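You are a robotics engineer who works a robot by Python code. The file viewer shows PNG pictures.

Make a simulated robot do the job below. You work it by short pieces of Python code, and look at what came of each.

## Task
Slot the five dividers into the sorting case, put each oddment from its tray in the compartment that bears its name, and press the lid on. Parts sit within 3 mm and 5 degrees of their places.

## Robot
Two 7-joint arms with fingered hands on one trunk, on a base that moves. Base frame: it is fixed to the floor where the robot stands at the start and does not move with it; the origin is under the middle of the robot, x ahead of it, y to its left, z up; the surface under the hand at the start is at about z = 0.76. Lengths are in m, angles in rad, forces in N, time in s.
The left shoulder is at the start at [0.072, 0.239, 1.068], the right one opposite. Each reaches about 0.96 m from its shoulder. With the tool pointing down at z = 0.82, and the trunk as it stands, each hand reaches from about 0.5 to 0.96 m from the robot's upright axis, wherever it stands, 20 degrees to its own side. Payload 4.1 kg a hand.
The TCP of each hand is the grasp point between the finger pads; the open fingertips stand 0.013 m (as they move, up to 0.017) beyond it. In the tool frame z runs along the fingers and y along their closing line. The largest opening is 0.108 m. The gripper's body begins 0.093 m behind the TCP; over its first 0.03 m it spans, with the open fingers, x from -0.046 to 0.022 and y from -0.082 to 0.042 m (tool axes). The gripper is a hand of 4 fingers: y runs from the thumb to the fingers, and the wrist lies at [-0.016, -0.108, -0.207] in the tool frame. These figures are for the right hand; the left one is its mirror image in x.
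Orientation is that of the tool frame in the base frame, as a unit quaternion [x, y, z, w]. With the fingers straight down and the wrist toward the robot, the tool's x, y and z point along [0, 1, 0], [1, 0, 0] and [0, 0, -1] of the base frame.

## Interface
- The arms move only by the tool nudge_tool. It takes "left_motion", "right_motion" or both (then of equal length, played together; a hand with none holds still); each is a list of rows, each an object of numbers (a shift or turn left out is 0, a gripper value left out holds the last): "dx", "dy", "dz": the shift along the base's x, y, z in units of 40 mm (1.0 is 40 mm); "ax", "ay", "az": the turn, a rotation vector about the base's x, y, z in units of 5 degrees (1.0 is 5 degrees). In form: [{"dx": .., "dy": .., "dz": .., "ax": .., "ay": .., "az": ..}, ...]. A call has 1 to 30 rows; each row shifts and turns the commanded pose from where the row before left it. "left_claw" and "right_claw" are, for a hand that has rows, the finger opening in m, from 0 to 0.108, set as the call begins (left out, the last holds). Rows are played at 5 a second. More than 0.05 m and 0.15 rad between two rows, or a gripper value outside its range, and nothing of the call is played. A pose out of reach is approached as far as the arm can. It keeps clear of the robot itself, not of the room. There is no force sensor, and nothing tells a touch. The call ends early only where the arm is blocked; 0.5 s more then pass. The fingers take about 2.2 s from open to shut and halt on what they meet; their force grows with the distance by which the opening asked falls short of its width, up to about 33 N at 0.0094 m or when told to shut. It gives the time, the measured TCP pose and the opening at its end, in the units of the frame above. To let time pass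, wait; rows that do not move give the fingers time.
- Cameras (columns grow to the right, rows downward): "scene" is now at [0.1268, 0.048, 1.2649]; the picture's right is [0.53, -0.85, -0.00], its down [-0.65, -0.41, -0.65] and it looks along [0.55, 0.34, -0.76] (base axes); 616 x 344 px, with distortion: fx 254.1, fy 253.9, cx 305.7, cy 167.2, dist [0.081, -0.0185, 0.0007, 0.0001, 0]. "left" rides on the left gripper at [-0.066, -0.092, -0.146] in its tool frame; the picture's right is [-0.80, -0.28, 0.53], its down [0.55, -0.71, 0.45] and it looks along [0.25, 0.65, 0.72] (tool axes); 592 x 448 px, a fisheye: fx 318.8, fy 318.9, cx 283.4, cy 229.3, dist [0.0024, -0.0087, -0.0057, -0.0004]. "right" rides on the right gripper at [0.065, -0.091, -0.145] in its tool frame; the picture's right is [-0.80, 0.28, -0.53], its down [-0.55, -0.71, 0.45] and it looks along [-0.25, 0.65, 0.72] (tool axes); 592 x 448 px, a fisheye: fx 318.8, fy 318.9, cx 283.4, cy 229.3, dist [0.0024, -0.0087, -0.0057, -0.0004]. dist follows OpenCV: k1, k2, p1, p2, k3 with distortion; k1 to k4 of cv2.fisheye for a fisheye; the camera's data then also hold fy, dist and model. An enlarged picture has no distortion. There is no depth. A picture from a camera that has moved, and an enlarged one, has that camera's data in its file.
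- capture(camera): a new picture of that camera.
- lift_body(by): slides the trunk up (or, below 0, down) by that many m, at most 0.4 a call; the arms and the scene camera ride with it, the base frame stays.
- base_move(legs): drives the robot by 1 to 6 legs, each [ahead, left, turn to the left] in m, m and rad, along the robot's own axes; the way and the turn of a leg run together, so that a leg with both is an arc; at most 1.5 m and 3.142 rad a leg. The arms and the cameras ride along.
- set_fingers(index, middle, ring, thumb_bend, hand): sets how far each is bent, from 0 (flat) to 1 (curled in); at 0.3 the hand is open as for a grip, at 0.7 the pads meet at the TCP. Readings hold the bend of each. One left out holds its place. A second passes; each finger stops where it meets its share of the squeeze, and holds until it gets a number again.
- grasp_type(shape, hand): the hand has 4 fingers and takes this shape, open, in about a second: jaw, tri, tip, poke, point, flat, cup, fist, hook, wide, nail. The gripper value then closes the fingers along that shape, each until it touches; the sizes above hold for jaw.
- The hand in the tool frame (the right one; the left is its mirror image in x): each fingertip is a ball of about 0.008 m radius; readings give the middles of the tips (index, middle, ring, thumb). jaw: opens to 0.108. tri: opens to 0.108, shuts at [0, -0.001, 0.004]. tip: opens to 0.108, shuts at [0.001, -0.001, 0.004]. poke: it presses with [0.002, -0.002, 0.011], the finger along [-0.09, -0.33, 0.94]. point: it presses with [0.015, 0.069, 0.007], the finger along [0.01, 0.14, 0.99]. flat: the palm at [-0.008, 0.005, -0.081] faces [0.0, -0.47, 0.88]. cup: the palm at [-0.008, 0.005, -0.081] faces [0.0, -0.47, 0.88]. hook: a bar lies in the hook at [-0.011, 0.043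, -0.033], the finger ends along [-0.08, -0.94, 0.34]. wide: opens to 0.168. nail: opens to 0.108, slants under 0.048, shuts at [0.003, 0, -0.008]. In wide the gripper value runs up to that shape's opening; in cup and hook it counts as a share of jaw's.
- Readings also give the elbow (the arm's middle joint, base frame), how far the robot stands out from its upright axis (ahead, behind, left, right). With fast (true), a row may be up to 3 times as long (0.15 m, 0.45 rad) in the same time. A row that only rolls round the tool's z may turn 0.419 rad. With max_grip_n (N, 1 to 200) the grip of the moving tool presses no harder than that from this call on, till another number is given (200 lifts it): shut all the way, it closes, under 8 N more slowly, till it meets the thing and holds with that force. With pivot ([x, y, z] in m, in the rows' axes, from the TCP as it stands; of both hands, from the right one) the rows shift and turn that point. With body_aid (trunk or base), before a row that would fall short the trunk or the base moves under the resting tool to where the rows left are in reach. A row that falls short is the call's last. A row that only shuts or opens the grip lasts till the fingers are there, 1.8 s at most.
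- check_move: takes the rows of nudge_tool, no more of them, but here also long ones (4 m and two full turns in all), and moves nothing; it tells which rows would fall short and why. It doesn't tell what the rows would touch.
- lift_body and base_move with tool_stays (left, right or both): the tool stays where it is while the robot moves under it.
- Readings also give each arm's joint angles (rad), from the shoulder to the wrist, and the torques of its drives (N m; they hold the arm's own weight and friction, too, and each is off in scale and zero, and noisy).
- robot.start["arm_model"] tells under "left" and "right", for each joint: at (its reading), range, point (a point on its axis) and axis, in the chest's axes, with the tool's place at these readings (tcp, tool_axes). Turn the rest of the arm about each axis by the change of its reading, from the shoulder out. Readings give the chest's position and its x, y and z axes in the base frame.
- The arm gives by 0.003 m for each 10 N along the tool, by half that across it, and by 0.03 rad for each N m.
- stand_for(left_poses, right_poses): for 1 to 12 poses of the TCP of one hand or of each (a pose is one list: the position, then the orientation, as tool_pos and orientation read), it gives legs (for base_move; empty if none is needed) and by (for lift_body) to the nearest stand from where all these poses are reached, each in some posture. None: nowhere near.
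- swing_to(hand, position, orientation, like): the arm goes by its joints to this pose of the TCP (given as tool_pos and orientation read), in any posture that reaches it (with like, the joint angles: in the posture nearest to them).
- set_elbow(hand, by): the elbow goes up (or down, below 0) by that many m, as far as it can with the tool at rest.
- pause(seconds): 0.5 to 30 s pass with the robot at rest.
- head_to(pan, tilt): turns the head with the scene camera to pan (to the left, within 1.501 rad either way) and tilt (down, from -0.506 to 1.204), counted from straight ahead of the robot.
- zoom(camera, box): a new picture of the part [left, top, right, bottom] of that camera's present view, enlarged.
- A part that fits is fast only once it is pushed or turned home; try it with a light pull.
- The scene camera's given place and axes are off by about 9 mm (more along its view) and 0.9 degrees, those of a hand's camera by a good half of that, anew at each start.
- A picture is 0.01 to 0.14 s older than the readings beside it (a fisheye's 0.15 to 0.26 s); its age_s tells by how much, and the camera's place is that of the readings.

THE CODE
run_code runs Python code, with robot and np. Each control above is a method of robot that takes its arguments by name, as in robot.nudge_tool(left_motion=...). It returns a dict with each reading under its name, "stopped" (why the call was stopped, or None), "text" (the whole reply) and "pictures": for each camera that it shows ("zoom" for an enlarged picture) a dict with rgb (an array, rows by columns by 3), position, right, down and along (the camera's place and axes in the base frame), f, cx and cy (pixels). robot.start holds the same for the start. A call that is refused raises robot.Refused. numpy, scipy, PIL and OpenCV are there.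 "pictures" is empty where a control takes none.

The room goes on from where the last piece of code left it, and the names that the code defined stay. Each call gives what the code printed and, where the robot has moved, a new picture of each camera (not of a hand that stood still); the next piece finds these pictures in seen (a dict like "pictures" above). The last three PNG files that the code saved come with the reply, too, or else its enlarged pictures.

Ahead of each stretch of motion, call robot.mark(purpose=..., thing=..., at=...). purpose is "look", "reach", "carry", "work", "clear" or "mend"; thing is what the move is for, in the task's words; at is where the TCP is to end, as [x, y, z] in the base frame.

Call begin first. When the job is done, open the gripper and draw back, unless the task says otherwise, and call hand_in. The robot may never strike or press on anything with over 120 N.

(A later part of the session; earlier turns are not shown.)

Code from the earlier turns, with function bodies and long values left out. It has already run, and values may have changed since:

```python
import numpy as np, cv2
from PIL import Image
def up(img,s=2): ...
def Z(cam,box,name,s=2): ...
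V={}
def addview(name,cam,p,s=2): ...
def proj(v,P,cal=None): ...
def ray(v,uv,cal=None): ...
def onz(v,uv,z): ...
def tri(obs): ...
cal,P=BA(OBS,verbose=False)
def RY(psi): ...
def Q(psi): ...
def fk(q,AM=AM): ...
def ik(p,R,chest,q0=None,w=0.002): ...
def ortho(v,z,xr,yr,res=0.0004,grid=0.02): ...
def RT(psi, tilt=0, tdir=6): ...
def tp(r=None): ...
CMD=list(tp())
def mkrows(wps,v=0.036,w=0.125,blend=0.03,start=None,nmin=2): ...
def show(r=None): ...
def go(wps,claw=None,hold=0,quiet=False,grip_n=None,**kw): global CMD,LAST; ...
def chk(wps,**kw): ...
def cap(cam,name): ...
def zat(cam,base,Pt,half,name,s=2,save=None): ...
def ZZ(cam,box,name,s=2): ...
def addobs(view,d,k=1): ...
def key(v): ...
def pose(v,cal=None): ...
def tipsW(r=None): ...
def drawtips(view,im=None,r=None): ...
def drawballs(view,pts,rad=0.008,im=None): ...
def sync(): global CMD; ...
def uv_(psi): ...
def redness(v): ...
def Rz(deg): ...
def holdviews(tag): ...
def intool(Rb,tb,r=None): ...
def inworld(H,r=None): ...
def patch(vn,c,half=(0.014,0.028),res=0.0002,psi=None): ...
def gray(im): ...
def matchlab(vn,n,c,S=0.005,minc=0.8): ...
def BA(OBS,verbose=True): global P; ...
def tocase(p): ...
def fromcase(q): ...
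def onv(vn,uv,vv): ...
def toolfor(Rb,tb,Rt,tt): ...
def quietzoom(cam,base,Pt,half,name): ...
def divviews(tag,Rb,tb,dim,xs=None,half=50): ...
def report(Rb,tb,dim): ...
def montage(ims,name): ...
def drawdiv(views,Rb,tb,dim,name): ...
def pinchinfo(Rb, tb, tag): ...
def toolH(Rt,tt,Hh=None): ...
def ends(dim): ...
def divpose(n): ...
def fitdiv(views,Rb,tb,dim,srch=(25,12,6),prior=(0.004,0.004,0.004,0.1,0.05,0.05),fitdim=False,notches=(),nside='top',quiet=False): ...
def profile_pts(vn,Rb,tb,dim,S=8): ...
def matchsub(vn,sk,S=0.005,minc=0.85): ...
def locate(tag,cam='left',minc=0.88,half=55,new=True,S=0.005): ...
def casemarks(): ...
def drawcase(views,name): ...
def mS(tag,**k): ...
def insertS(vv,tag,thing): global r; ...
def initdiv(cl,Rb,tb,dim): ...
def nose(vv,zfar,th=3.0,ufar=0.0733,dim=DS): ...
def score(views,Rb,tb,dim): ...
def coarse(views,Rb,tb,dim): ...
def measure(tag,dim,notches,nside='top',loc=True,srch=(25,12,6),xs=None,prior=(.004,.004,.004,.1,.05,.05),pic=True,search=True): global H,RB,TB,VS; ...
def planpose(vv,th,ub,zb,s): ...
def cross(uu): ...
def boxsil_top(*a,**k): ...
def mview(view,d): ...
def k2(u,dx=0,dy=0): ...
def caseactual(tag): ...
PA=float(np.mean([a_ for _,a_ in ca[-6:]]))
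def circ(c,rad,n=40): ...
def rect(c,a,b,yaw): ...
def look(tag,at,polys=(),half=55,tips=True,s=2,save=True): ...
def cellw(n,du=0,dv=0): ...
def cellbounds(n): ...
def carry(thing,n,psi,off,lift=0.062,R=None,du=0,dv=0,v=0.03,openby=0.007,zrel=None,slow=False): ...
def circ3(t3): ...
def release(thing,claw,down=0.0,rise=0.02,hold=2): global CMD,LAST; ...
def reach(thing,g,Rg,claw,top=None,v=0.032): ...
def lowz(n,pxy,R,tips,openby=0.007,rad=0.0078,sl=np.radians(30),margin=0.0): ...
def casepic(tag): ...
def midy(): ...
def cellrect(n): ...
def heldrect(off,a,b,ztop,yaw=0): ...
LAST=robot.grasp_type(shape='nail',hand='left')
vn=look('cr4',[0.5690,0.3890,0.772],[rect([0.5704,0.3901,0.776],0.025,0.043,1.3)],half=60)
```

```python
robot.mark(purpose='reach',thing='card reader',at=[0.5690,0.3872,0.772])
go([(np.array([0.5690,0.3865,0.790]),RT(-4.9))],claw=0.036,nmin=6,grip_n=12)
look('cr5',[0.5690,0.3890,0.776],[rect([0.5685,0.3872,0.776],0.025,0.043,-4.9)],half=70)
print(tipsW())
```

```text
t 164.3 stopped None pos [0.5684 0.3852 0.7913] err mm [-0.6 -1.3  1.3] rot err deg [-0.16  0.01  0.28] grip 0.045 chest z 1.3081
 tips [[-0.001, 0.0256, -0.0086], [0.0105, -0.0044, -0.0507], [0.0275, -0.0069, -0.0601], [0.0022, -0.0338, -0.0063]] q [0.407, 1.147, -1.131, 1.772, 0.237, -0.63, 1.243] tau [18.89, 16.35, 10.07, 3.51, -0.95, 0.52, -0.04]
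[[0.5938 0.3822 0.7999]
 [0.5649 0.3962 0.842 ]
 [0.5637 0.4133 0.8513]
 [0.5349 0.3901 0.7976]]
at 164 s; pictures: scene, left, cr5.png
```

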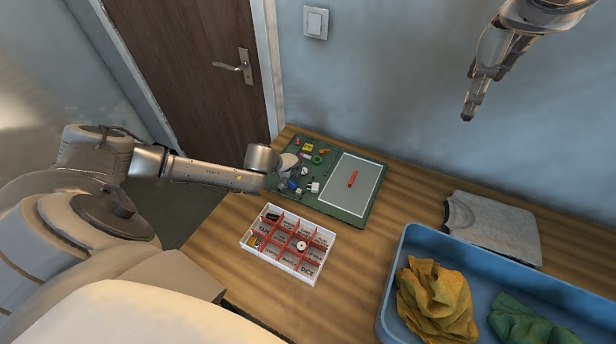

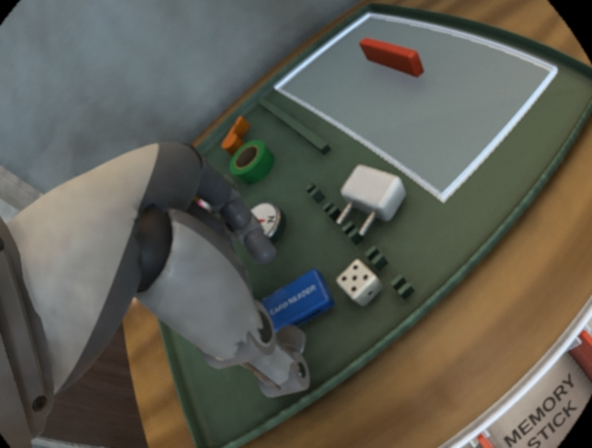

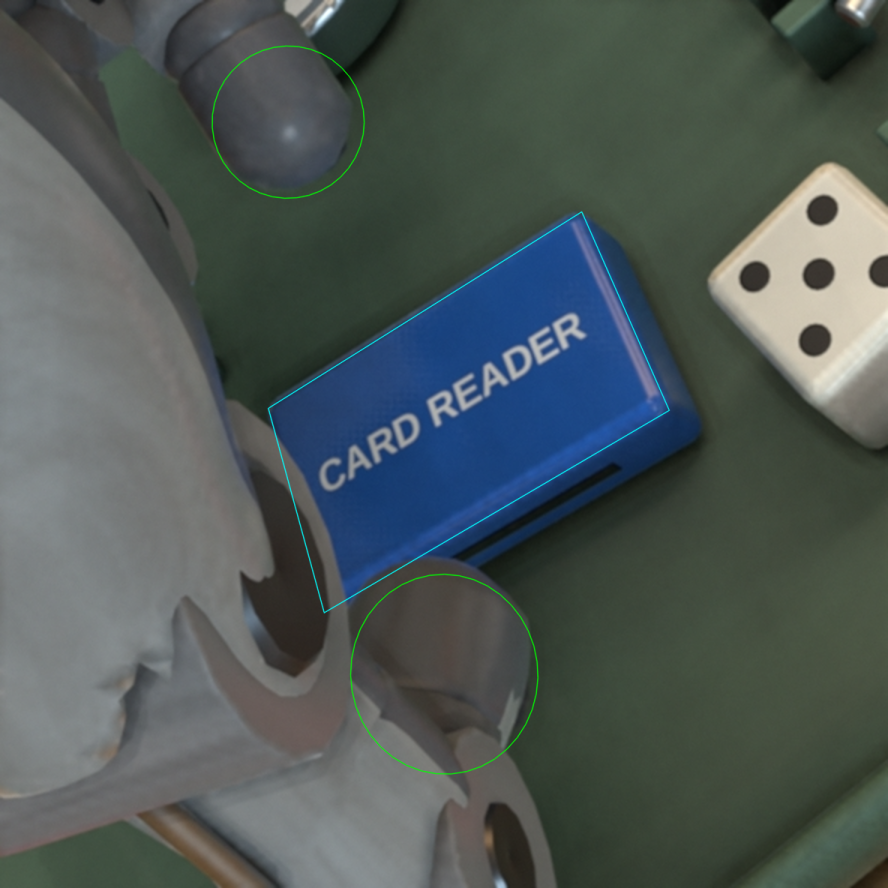

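```python
r=robot.capture(camera='left'); print([k for k in r.keys()]); print(r['text'][:600])
```

```text
['stopped', 'text', 'taken', 'pictures']
taken
at 164 s; pictures: none, as the robot has not moved
```

```python
go([(np.array([0.5718,0.3880,0.780]),None),(np.array([0.5718,0.3880,0.7665]),None)],v=0.008,blend=0.003)
look('cr6',[0.5690,0.3890,0.772],[rect([0.5685,0.3872,0.776],0.025,0.043,-4.9)],half=70)
print(tipsW())
```

```text
t 166.0 stopped None pos [0.5707 0.3867 0.7679] err mm [-1.1 -1.3  1.4] rot err deg [-0.16  0.01  0.28] grip 0.0364 chest z 1.308
 tips [[-0.001, 0.0256, -0.0086], [0.0105, -0.0044, -0.0507], [0.0272, -0.008, -0.061], [0.0003, -0.0259, -0.0089]] q [0.389, 1.098, -1.126, 1.695, 0.213, -0.593, 1.232] tau [18.13, 15.17, 10.32, 3.47, -1.15, 0.58, 0.02]
[[0.5961 0.3837 0.7765]
 [0.5672 0.3977 0.8186]
 [0.5649 0.4146 0.8288]
 [0.5449 0.3891 0.7768]]
at 166 s; pictures: scene, left, cr6.png
```

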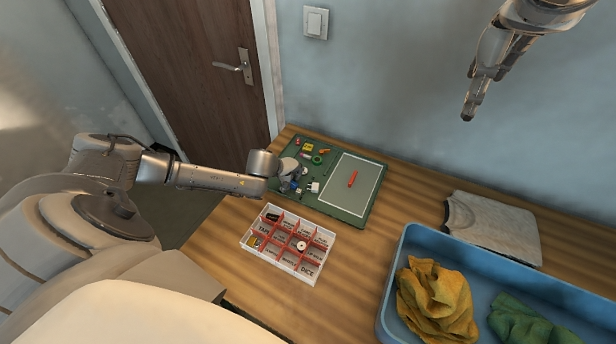

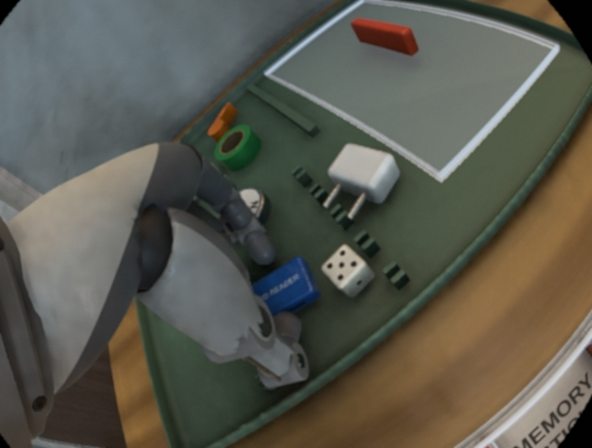

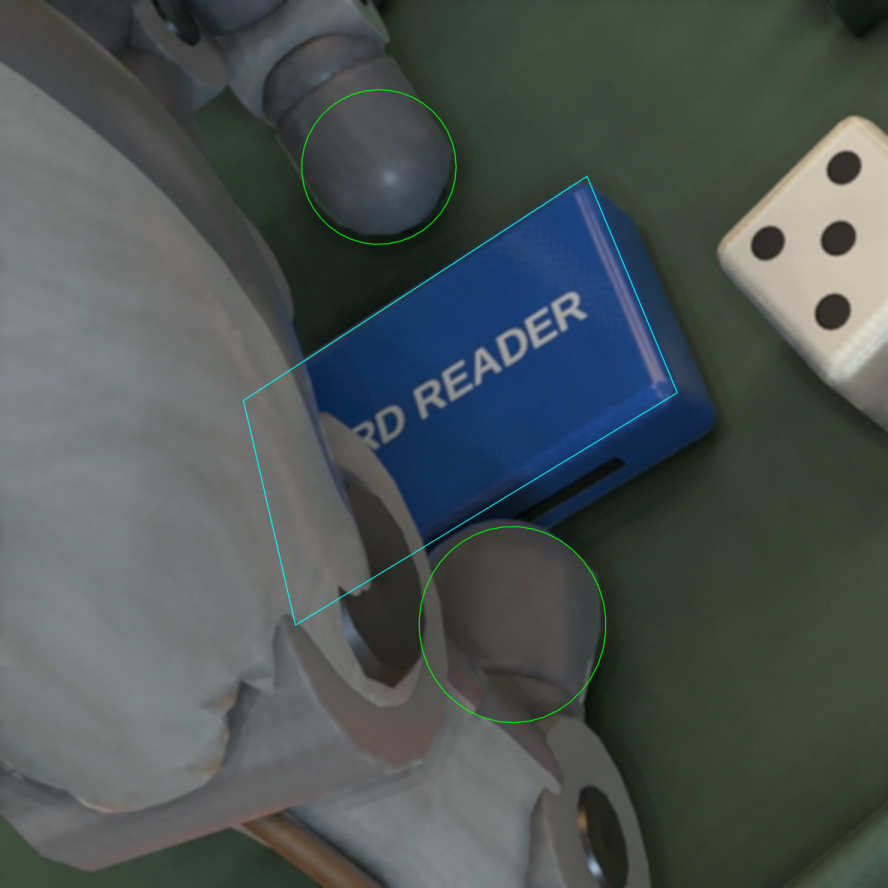

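```python
go([(np.array([0.5696,0.3883,0.7628]),None)],nmin=2)
print(tipsW())
```

```text
t 167.6 stopped None pos [0.5697 0.3875 0.7657] err mm [ 0.1 -0.8  2.9] rot err deg [-0.1  -0.4   0.28] grip 0.0355 chest z 1.3081
 tips [[-0.0009, 0.0248, -0.0079], [0.0105, -0.0044, -0.0507], [0.0272, -0.008, -0.061], [0.0003, -0.0259, -0.0089]] q [0.379, 1.093, -1.121, 1.689, 0.201, -0.588, 1.234] tau [15.06, 15.95, 8.13, 2.46, -0.84, 0.23, -0.04]
[[0.5943 0.3846 0.7738]
 [0.5658 0.3984 0.8164]
 [0.5635 0.4154 0.8266]
 [0.5438 0.3899 0.7744]]
at 168 s; pictures: scene
```

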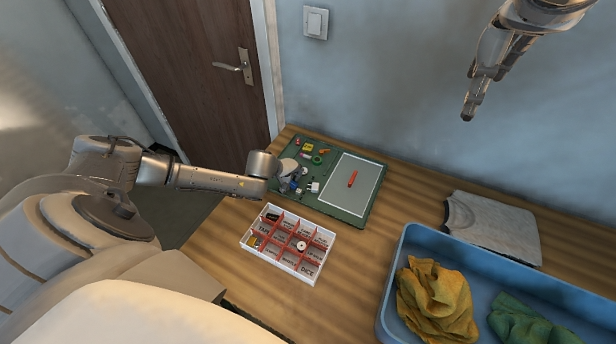

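```python
go([],claw=0.0,hold=4,grip_n=5)
look('cr7',[0.5690,0.3890,0.772],[rect([0.5685,0.3872,0.776],0.025,0.043,-4.9)],half=60)
print(tipsW())
```

```text
t 169.3 stopped None pos [0.5696 0.3876 0.764 ] err mm [ 0.  -0.7  1.2] rot err deg [-0.09 -0.24  0.28] grip 0.0232 chest z 1.3081
 tips [[-0.0021, 0.019, -0.0078], [0.0102, -0.0046, -0.0602], [0.0273, -0.0067, -0.0679], [-0.0001, -0.0191, -0.0093]] q [0.379, 1.094, -1.121, 1.689, 0.202, -0.588, 1.234] tau [15.93, 15.51, 8.32, 3.58, -0.78, 0.48, -0.05]
[[0.5883 0.384  0.7719]
 [0.5656 0.3982 0.8242]
 [0.5648 0.4155 0.8318]
 [0.5505 0.3891 0.7732]]
at 169 s; pictures: scene, left, cr7.png
```

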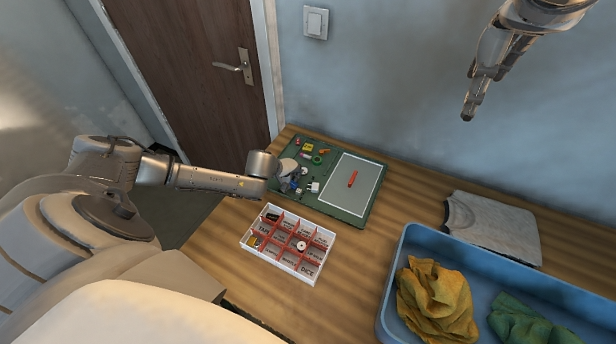

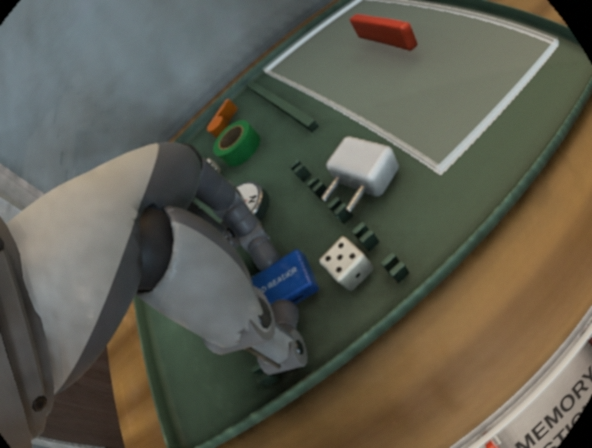

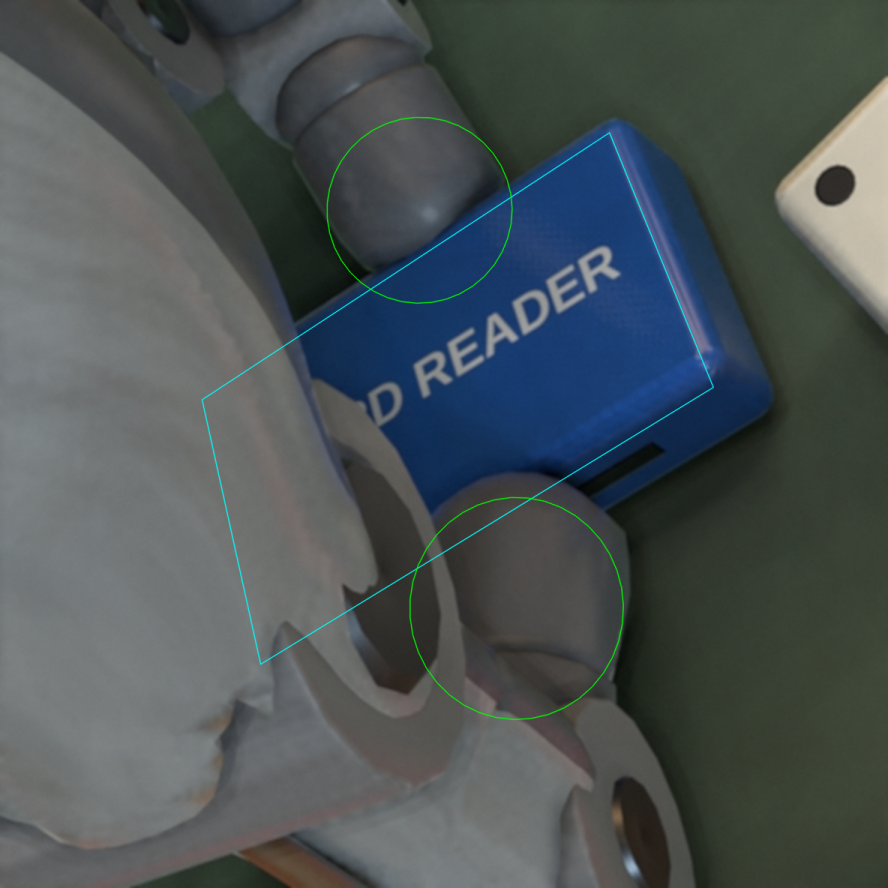

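```python
robot.mark(purpose='carry',thing='card reader',at=[float(x) for x in cellw('card')+[0,0,0.0]])
go([(CMD[0]+[0,0,0.032],None)],v=0.008)
def midtip():
    t=np.array(LAST['left_fingertips']); return (t[0]+t[3])/2
m=midtip()
look('cr8',tp()[0]+[0,0,.005],[heldrect((m[0],m[1]),0.043,0.025,-0.012)],half=60)
```

```text
t 171.1 stopped None pos [0.5694 0.3882 0.7958] err mm [-0.2 -0.1  1. ] rot err deg [-0.17 -0.15  0.12] grip 0.0226 chest z 1.3085
 tips [[-0.0026, 0.0191, -0.0065], [0.0086, -0.0029, -0.0624], [0.0271, -0.0061, -0.0696], [-0.0001, -0.0191, -0.0093]] q [0.401, 1.152, -1.119, 1.778, 0.25, -0.634, 1.227] tau [18.63, 15.97, 10.48, 3.83, -1.11, 0.57, -0.11]
at 171 s; pictures: scene, left, cr8.png
```

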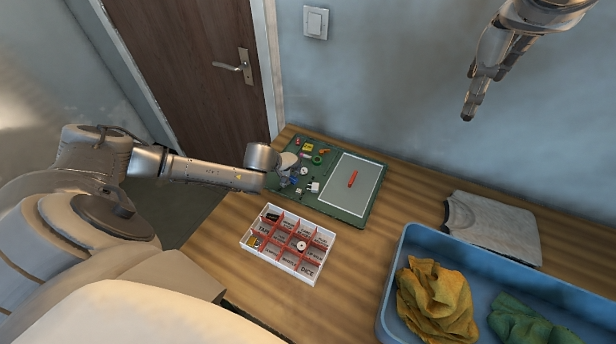

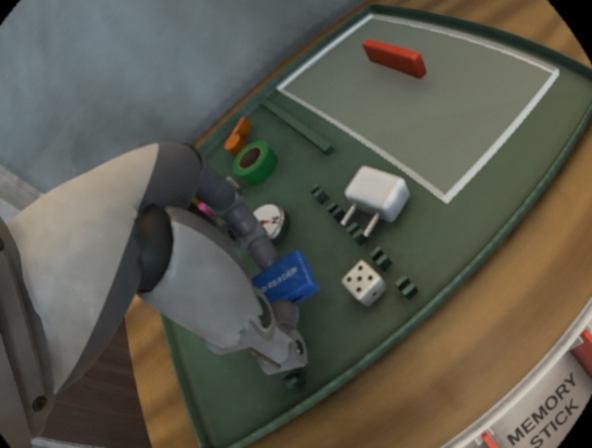

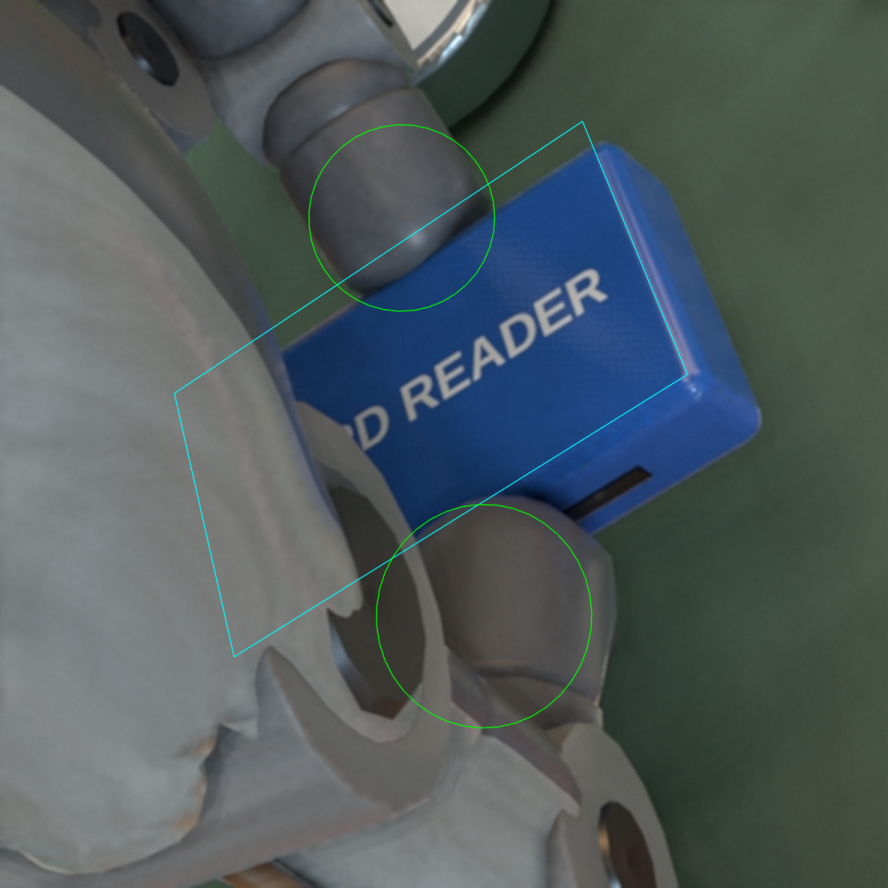

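```python
r=carry('card reader','card',PA,(-0.0015,-0.001),lift=0.03,zrel=0.8032,du=0.0005,dv=0.001,v=0.026)
m=midtip()
look('cr9',cellw('card'),[cellrect('card'),heldrect((m[0],m[1]-0.001),0.043,0.025,-0.0105)],half=70)
```

```text
to [0.4357 0.246  0.8032] 12 every row is in reach
t 174.0 stopped None pos [0.4352 0.2454 0.8042] err mm [-0.5 -0.6  1. ] rot err deg [0.08 0.08 0.37] grip 0.0209 chest z 1.3082
 tips [[-0.0023, 0.0195, -0.0079], [0.0086, -0.0029, -0.0624], [0.0271, -0.0061, -0.0696], [-0.0004, -0.0201, -0.0079]] q [0.223, 0.97, -1.185, 2.178, -0.129, -1.246, 1.545] tau [11.97, 11.02, 7.09, 6.55, -1.7, 0.16, 0.05]
at 174 s; pictures: scene, left, cr9.png
```

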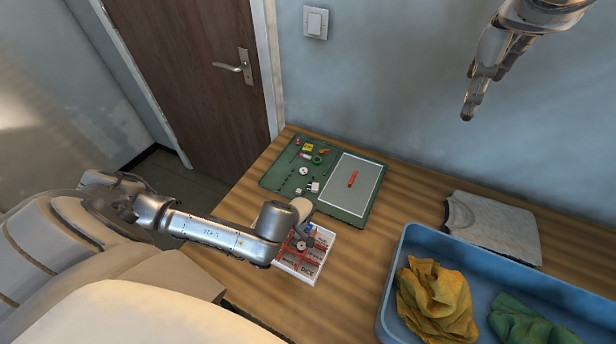

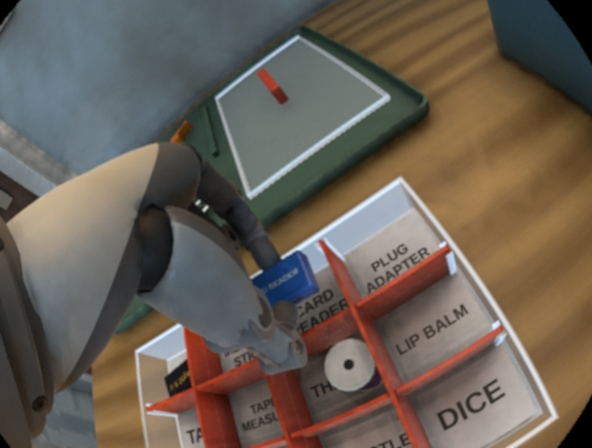

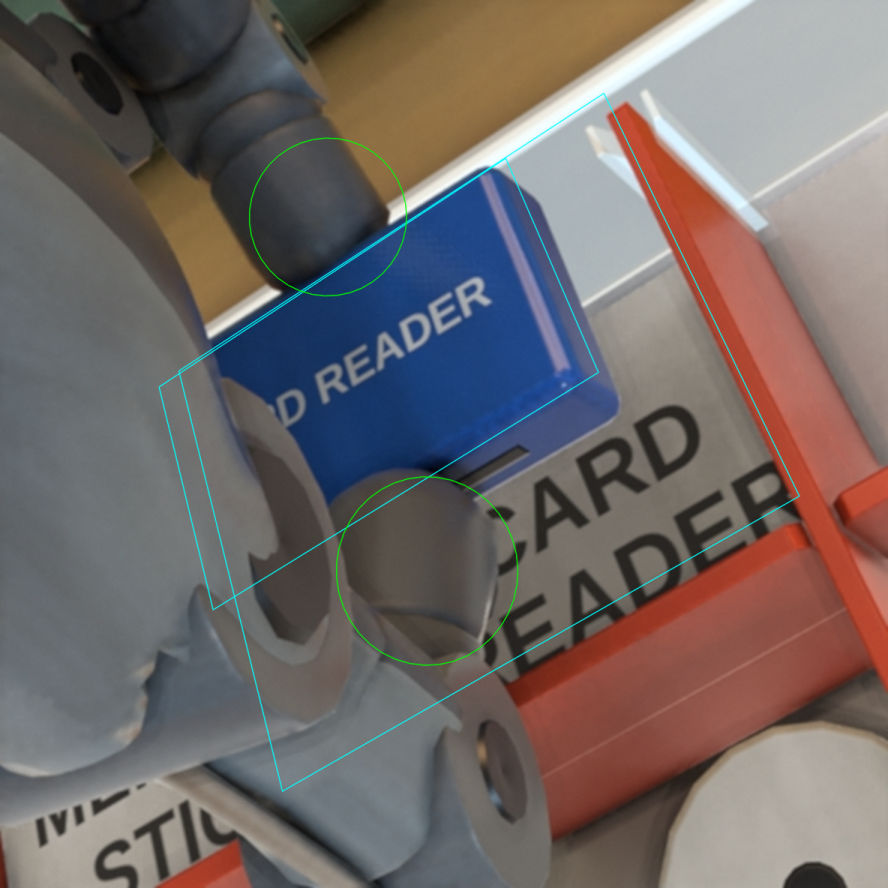

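```python
release('card reader',0.033,down=0.001,rise=0.018)
look('cr10',cellw('card')-np.array([0,0,.02]),half=70,tips=False)
show()
```

```text
released, opening 0.0334
t 175.4 stopped None pos [0.435  0.2459 0.8212] err mm [-0.7 -0.1  1. ] rot err deg [-0.08  0.08  0.45] grip 0.0334 chest z 1.3082
 tips [[-0.0014, 0.0247, -0.0079], [0.0094, -0.0038, -0.0538], [0.0276, -0.008, -0.0609], [0.0012, -0.0253, -0.0095]] q [0.229, 0.988, -1.171, 2.229, -0.106, -1.281, 1.532] tau [11.53, 11.3, 6.3, 6.11, -1.67, 0.35, 0.1]
at 175 s; pictures: scene, left, cr10.png
```

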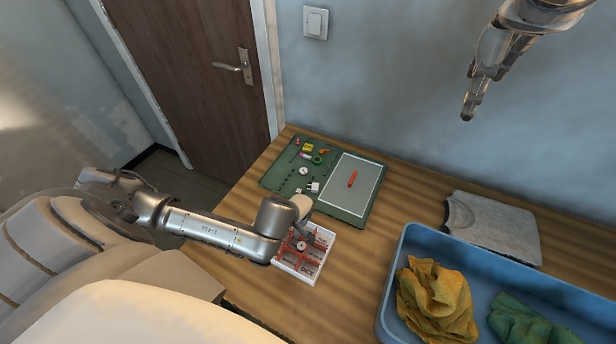

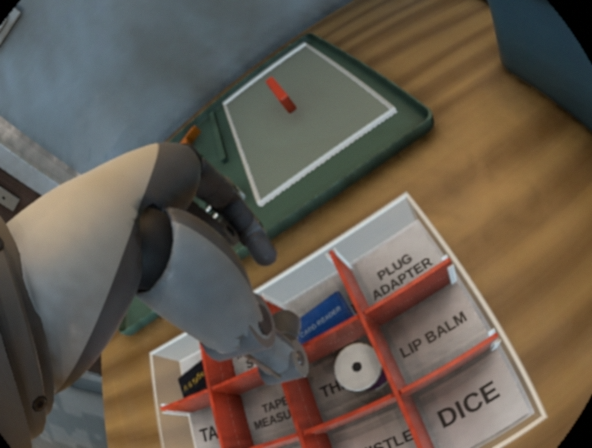

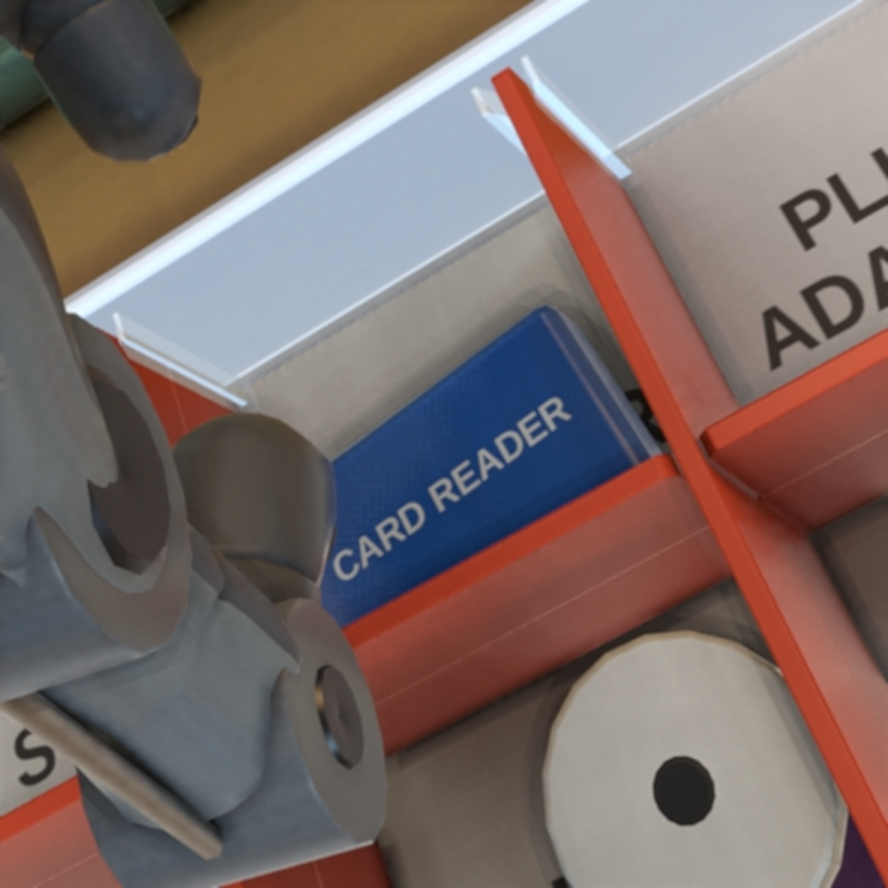

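```python
c=np.array(P['compass']); print(c)
g=np.array([c[0]+0.0006,c[1]+0.0016,0.7638]); Rg=RT(6)
r=reach('compass',g,Rg,0.047,top=0.824)
look('co1',[c[0],c[1],0.772],[circ([c[0],c[1],0.7755],0.0185)],half=65)
print(tipsW())
```

```text
[0.6443 0.3853 0.7765]
to [0.6449 0.3869 0.7638] 12 every row is in reach
t 178.2 stopped None pos [0.6452 0.3853 0.7647] err mm [ 0.3 -1.6  0.9] rot err deg [0.16 0.01 0.16] grip 0.0459 chest z 1.3083
 tips [[0.0004, 0.031, -0.0084], [0.01, -0.0048, -0.0507], [0.0278, -0.0081, -0.0597], [0.0016, -0.0312, -0.0086]] q [0.513, 0.955, -1.115, 1.508, 0.302, -0.71, 1.274] tau [20.59, 13.12, 9.04, 3.4, -1.02, 0.48, 0.04]
[[0.676  0.389  0.7731]
 [0.6394 0.3946 0.8154]
 [0.6342 0.4119 0.8245]
 [0.614  0.3835 0.7733]]
at 178 s; pictures: scene, left, co1.png
```

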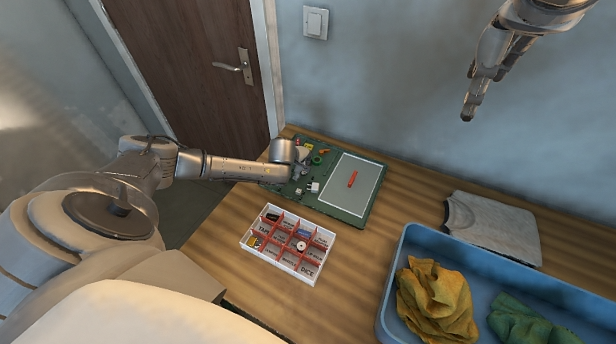

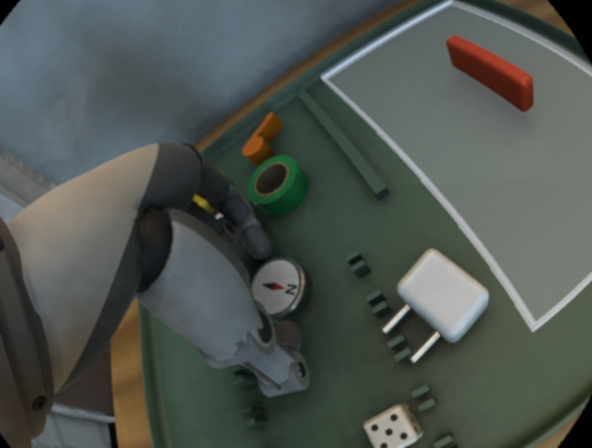

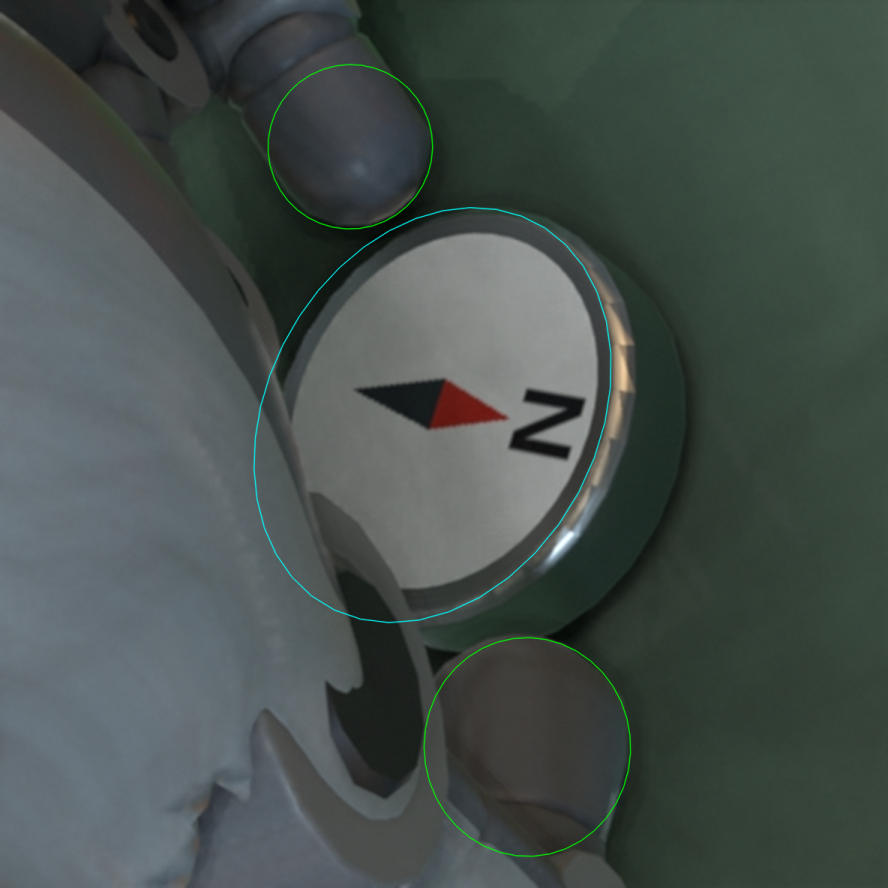

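```python
go([(CMD[0]+[-0.0005,-0.0008,-0.0015],None)],nmin=1,claw=0.0,hold=4,grip_n=5)
look('co2',[c[0],c[1],0.772],[circ([c[0],c[1]-0.0013,0.7755],0.0185)],half=65)
print(tipsW())
```

```text
t 179.6 stopped None pos [0.6446 0.3854 0.7649] err mm [ 0.2 -0.7  2.6] rot err deg [ 0.17 -0.15  0.32] grip 0.0341 chest z 1.3082
 tips [[-0.0008, 0.0245, -0.0085], [0.0097, -0.004, -0.0559], [0.0273, -0.0081, -0.0635], [-0.0002, -0.0233, -0.0095]] q [0.51, 0.951, -1.112, 1.504, 0.295, -0.709, 1.276] tau [19.5, 12.27, 8.47, 2.64, -1.02, 0.28, 0.06]
[[0.669  0.3873 0.7735]
 [0.6394 0.3944 0.8208]
 [0.6334 0.4115 0.8284]
 [0.6214 0.3826 0.7743]]
at 180 s; pictures: scene, left, co2.png
```

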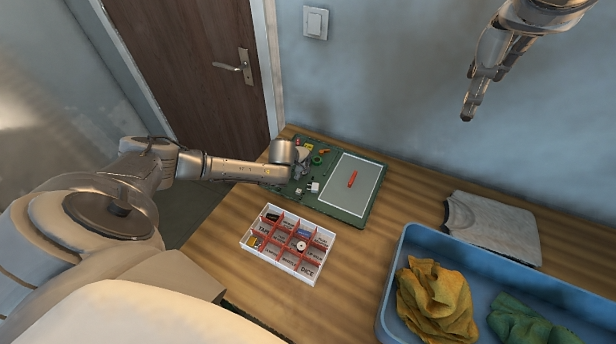

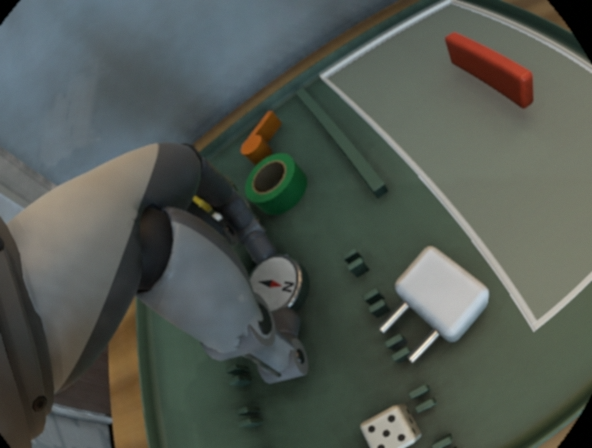

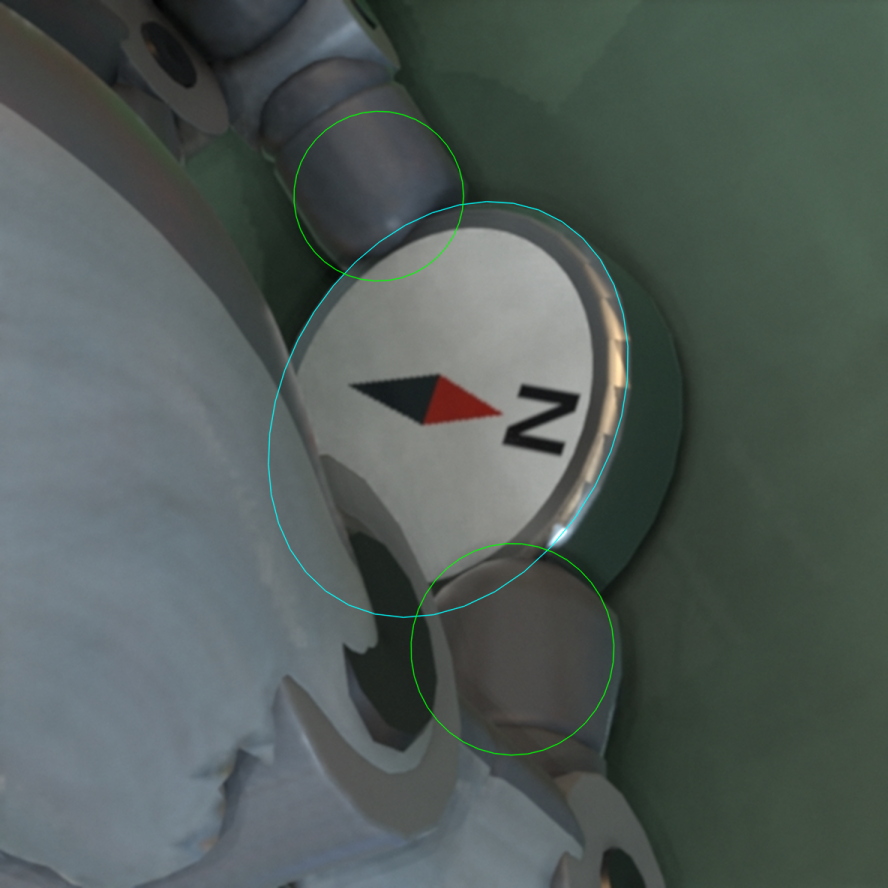

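```python
robot.mark(purpose='carry',thing='compass',at=[float(x) for x in cellw('comp')+[0,0,0.003]])
go([(CMD[0]+[0,0,0.024],None)],v=0.008)
m=midtip()
look('co3',tp()[0]+[0,0,.005],[np.array([tp()[0]+tp()[1]@q for q in circ([m[0],m[1],-0.0105],0.0185)])],half=60)
```

```text
t 181.4 stopped None pos [0.6432 0.384  0.7866] err mm [-1.2 -2.1  0.3] rot err deg [0.16 0.01 0.32] grip 0.0341 chest z 1.3082
 tips [[-0.0008, 0.0245, -0.0085], [0.0093, -0.0031, -0.0613], [0.0284, -0.006, -0.069], [-0.0002, -0.0233, -0.0095]] q [0.522, 0.991, -1.105, 1.573, 0.33, -0.75, 1.265] tau [23.05, 14.91, 10.81, 3.4, -1.21, 0.57, -0.13]
at 181 s; pictures: scene, left, co3.png
```

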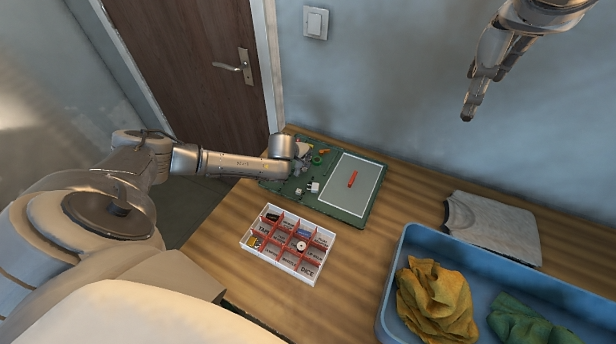

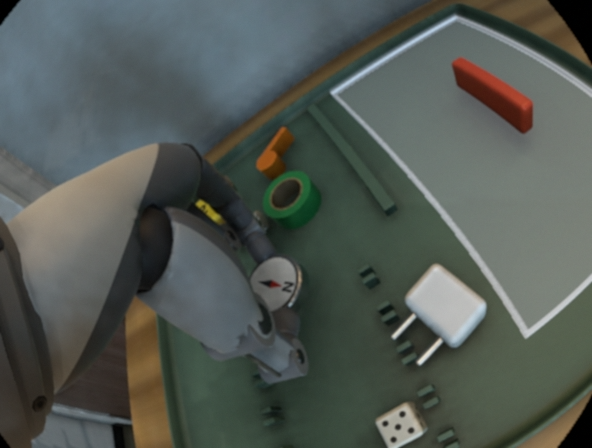

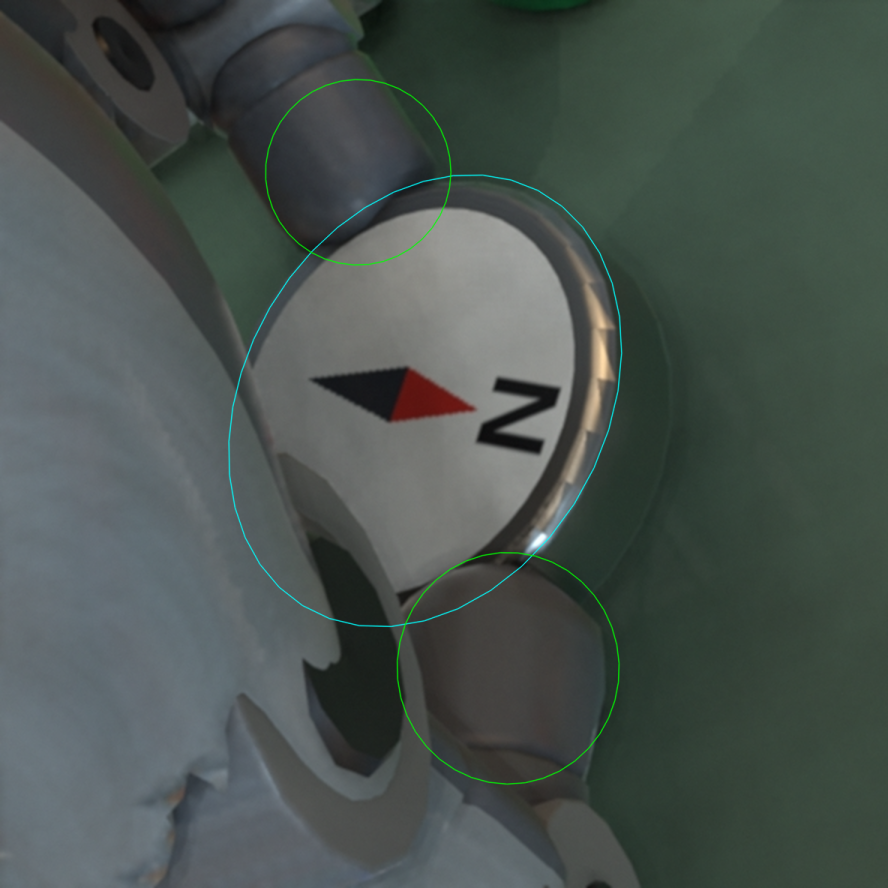

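```python
def heldcirc(off,rad,ztop):
    p,R=tp(); return np.array([p+R@q for q in circ([off[0],off[1],ztop],rad)])
r=carry('compass','comp',PA,(0.0,0.0005),lift=0.04,zrel=0.8020,du=0.0,dv=0.001,v=0.028)
m=midtip()
look('co4',cellw('comp'),[cellrect('comp'),heldcirc((0,0.0005),0.018,-0.0105),heldcirc((0,0.0005),0.018,0.0)],half=70)
```

```text
to [0.3276 0.2947 0.802 ] 17 every row is in reach
t 185.2 stopped None pos [0.3284 0.293  0.8039] err mm [ 0.8 -1.7  1.9] rot err deg [-0.01  0.16  0.37] grip 0.0327 chest z 1.3095
 tips [[-0.0008, 0.0245, -0.0085], [0.0093, -0.0031, -0.0613], [0.0284, -0.006, -0.069], [-0.0002, -0.0233, -0.0095]] q [-0.077, 1.133, -1.152, 2.293, -0.372, -1.143, 1.627] tau [4.91, 12.67, 5.4, 6.1, -1.57, 0.26, 0.06]
at 185 s; pictures: scene, left, co4.png
```

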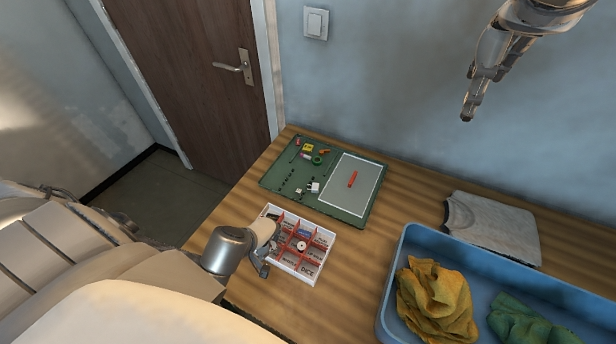

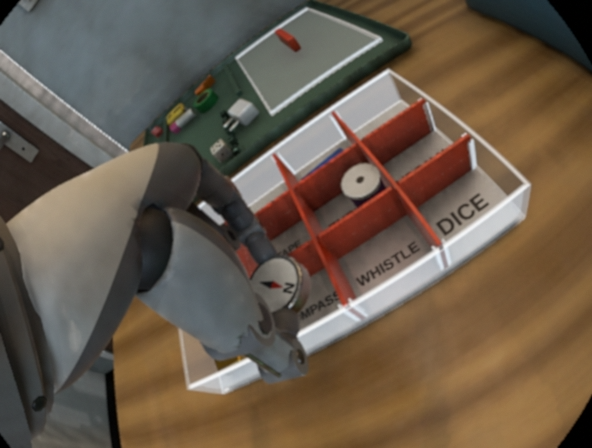

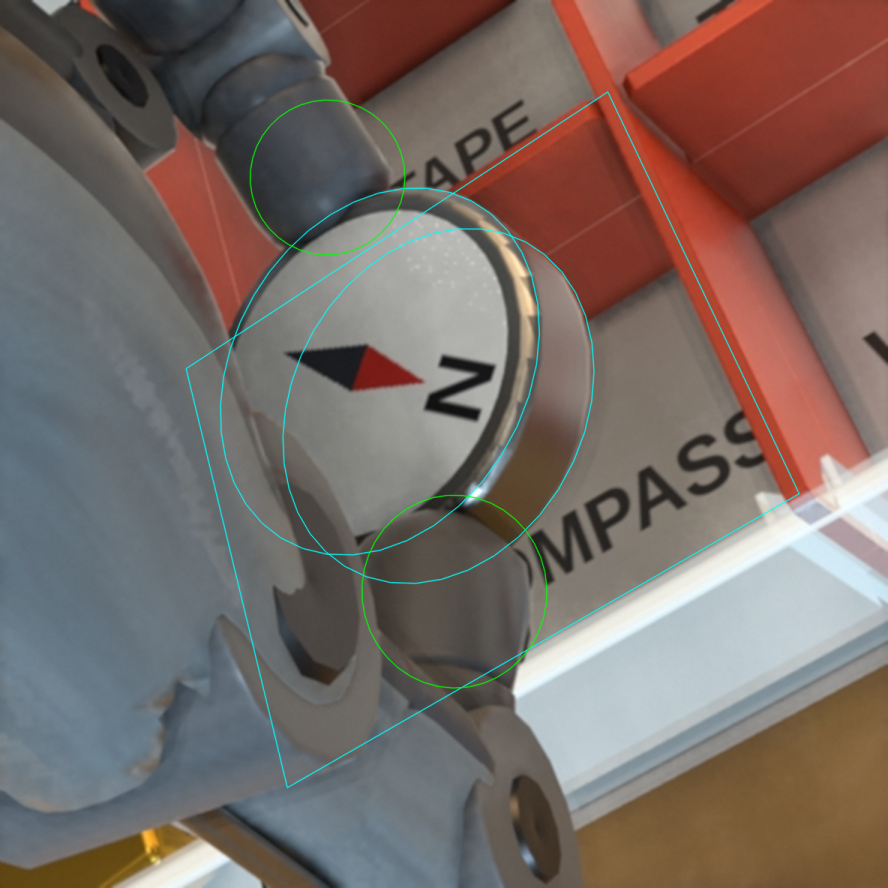

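```python
release('compass',0.044,down=0.0015,rise=0.02)
look('co5',cellw('comp')-np.array([0,0,.02]),half=70,tips=False)
show()
for (tdir,tilt,psi,p_) in [(6,0,5,(0.713,0.4160,0.7635)),(6,0,13.5,(0.7596,0.4383,0.7635)),(28,25,-59,(0.7689,0.4937,0.7635)),(28,20,-59,(0.7689,0.4937,0.7635)),(6,0,-30,(0.7168,0.3679,0.777)),(6,0,-85,(0.713,0.4186,0.777)),(6,0,45,(0.765,0.376,0.777))]:
    print(psi,tilt,end=' '); chk([(np.r_[p_[:2],0.825],RT(psi,tilt,tdir)),(np.array(p_),None)],v=0.04)
```

```text
released, opening 0.044
t 186.6 stopped None pos [0.3286 0.2931 0.8222] err mm [ 1.  -1.6  1.7] rot err deg [-0.09  0.24  0.37] grip 0.044 chest z 1.31
 tips [[0.001, 0.0289, -0.0083], [0.009, -0.0036, -0.0515], [0.0267, -0.0082, -0.061], [0.0014, -0.0311, -0.0084]] q [-0.068, 1.161, -1.154, 2.347, -0.354, -1.175, 1.625] tau [4.73, 12.12, 4.93, 7.12, -1.54, 0.09, 0.09]
5 0 14 every row is in reach
left fingertips at the last pose, as now bent (base frame): [[0.742, 0.418, 0.773], [0.708, 0.423, 0.817], [0.703, 0.441, 0.825], [0.683, 0.413, 0.774]]
13.5 0 15 every row is in reach
left fingertips at the last pose, as now bent (base frame): [[0.788, 0.444, 0.773], [0.754, 0.445, 0.817], [0.746, 0.461, 0.825], [0.731, 0.431, 0.774]]
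-59 25 16 left hand would fall short: row 15, 16 (row 15: the arm is stretched; short by 0.006 m and 0.0 rad; the last pose is in reach with the trunk moved by -0.15 m; with body_aid the robot looks for a place from which the rows are in reach)
left fingertips at the last pose, as now bent (base frame): [[0.781, 0.466, 0.773], [0.755, 0.49, 0.816], [0.764, 0.5, 0.831], [0.751, 0.517, 0.773]]
-59 20 16 left hand would fall short: row 14, 15, 16 (row 14: the arm is stretched; short by 0.003 m and 0.0 rad; the last pose is in reach with the trunk moved by -0.05 m; with body_aid the robot looks for a place from which the rows are in reach)
left fingertips at the last pose, as now bent (base frame): [[0.782, 0.466, 0.773], [0.759, 0.492, 0.817], [0.769, 0.503, 0.831], [0.752, 0.517, 0.774]]
-30 0 14 every row is in reach
left fingertips at the last pose, as now bent (base frame): [[0.742, 0.352, 0.786], [0.718, 0.376, 0.83], [0.724, 0.394, 0.838], [0.692, 0.382, 0.787]]
-85 0 16 left hand would fall short: row 14, 15, 16 (row 14: joint 3 at its end (1 is at the shoulder); short by 0.019 m and 0.052 rad; the last pose is in reach with the trunk moved by -0.15 m; with body_aid the robot looks for a place from which the rows are in reach)
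left fingertips at the last pose, as now bent (base frame): [[0.716, 0.388, 0.786], [0.722, 0.422, 0.83], [0.739, 0.428, 0.838], [0.711, 0.447, 0.787]]
45 0 15 every row is in reach
left fingertips at the last pose, as now bent (base frame): [[0.786, 0.395, 0.787], [0.756, 0.378, 0.831], [0.74, 0.388, 0.839], [0.743, 0.354, 0.788]]
at 187 s; pictures: scene, left, co5.png
```

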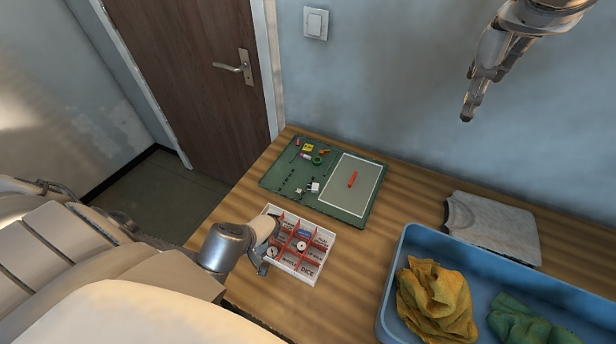

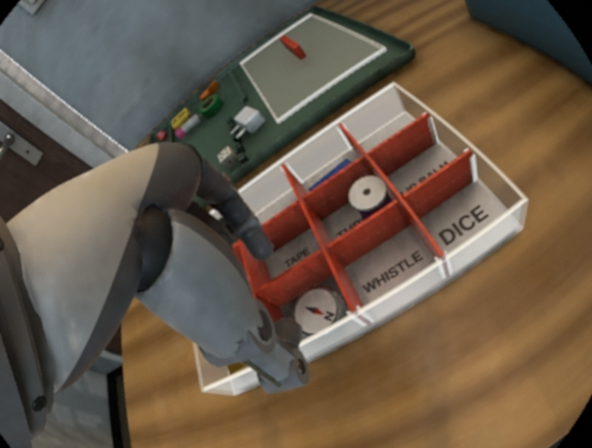

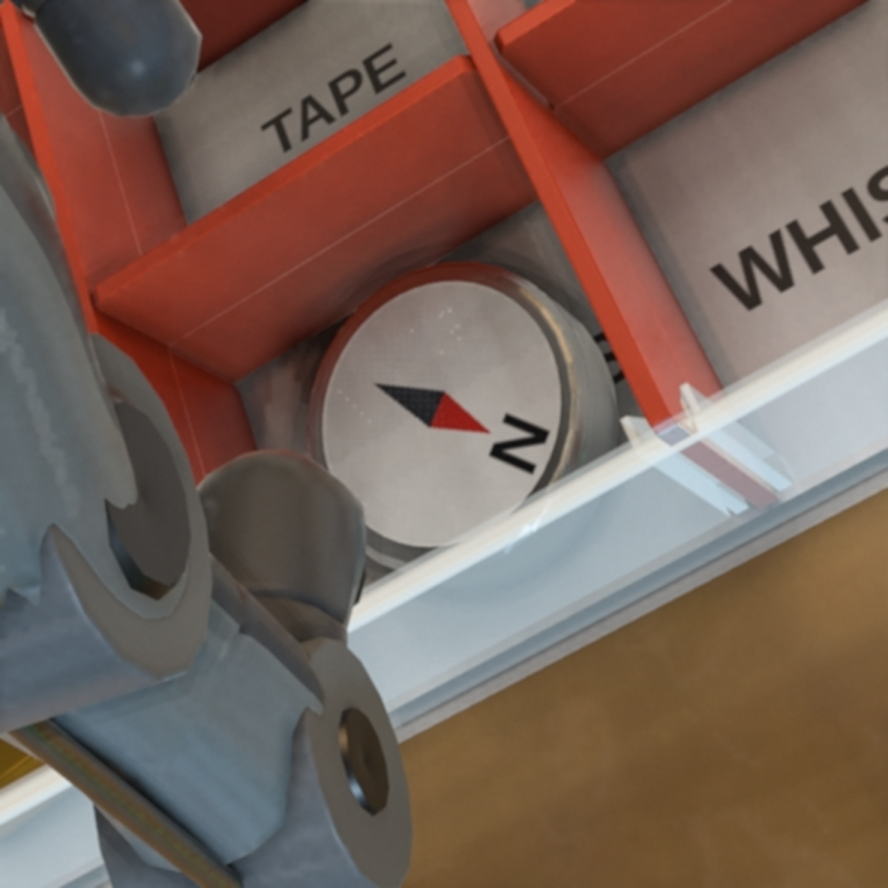

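```python
g=np.array([0.7122,0.4172,0.7638]); Rg=RT(5)
robot.mark(purpose='reach',thing='lip balm',at=[float(x) for x in g])
go([(np.array([0.7122,0.4172,0.826]),Rg),(np.array([0.7122,0.4172,0.786]),None)],v=0.036,blend=0.018,claw=0.023,grip_n=12)
look('li1',[0.725,0.420,0.778],[rect([0.713,0.4186,0.7732],0.0165,0.048,5),rect([0.7596,0.4383,0.775],0.038,0.038,13.5)],half=70)
print(tipsW())
for k,p_ in (('tape',P['tape']),('whi',[0.775,0.367,0.778])):
    quietzoom('left','li1',np.array(p_),50,'li1'+k)
montage([V['li1tape']['rgb'],V['li1whi']['rgb']],'m1.png')
```

```text
t 190.0 stopped None pos [0.7129 0.4154 0.7877] err mm [ 0.7 -1.8  1.7] rot err deg [-0.01  0.16  0.27] grip 0.0227 chest z 1.3079
 tips [[-0.0012, 0.0199, -0.0072], [0.009, -0.004, -0.0506], [0.0273, -0.0084, -0.0588], [0.0004, -0.0189, -0.0085]] q [0.675, 0.925, -1.169, 1.302, 0.548, -0.614, 1.08] tau [26.59, 13.53, 10.79, 1.86, -1.12, 0.64, 0.06]
[[0.7328 0.416  0.7948]
 [0.7082 0.424  0.8383]
 [0.7022 0.4418 0.8465]
 [0.6941 0.4141 0.7963]]
at 190 s; pictures: scene, left, li1.png, m1.png
```

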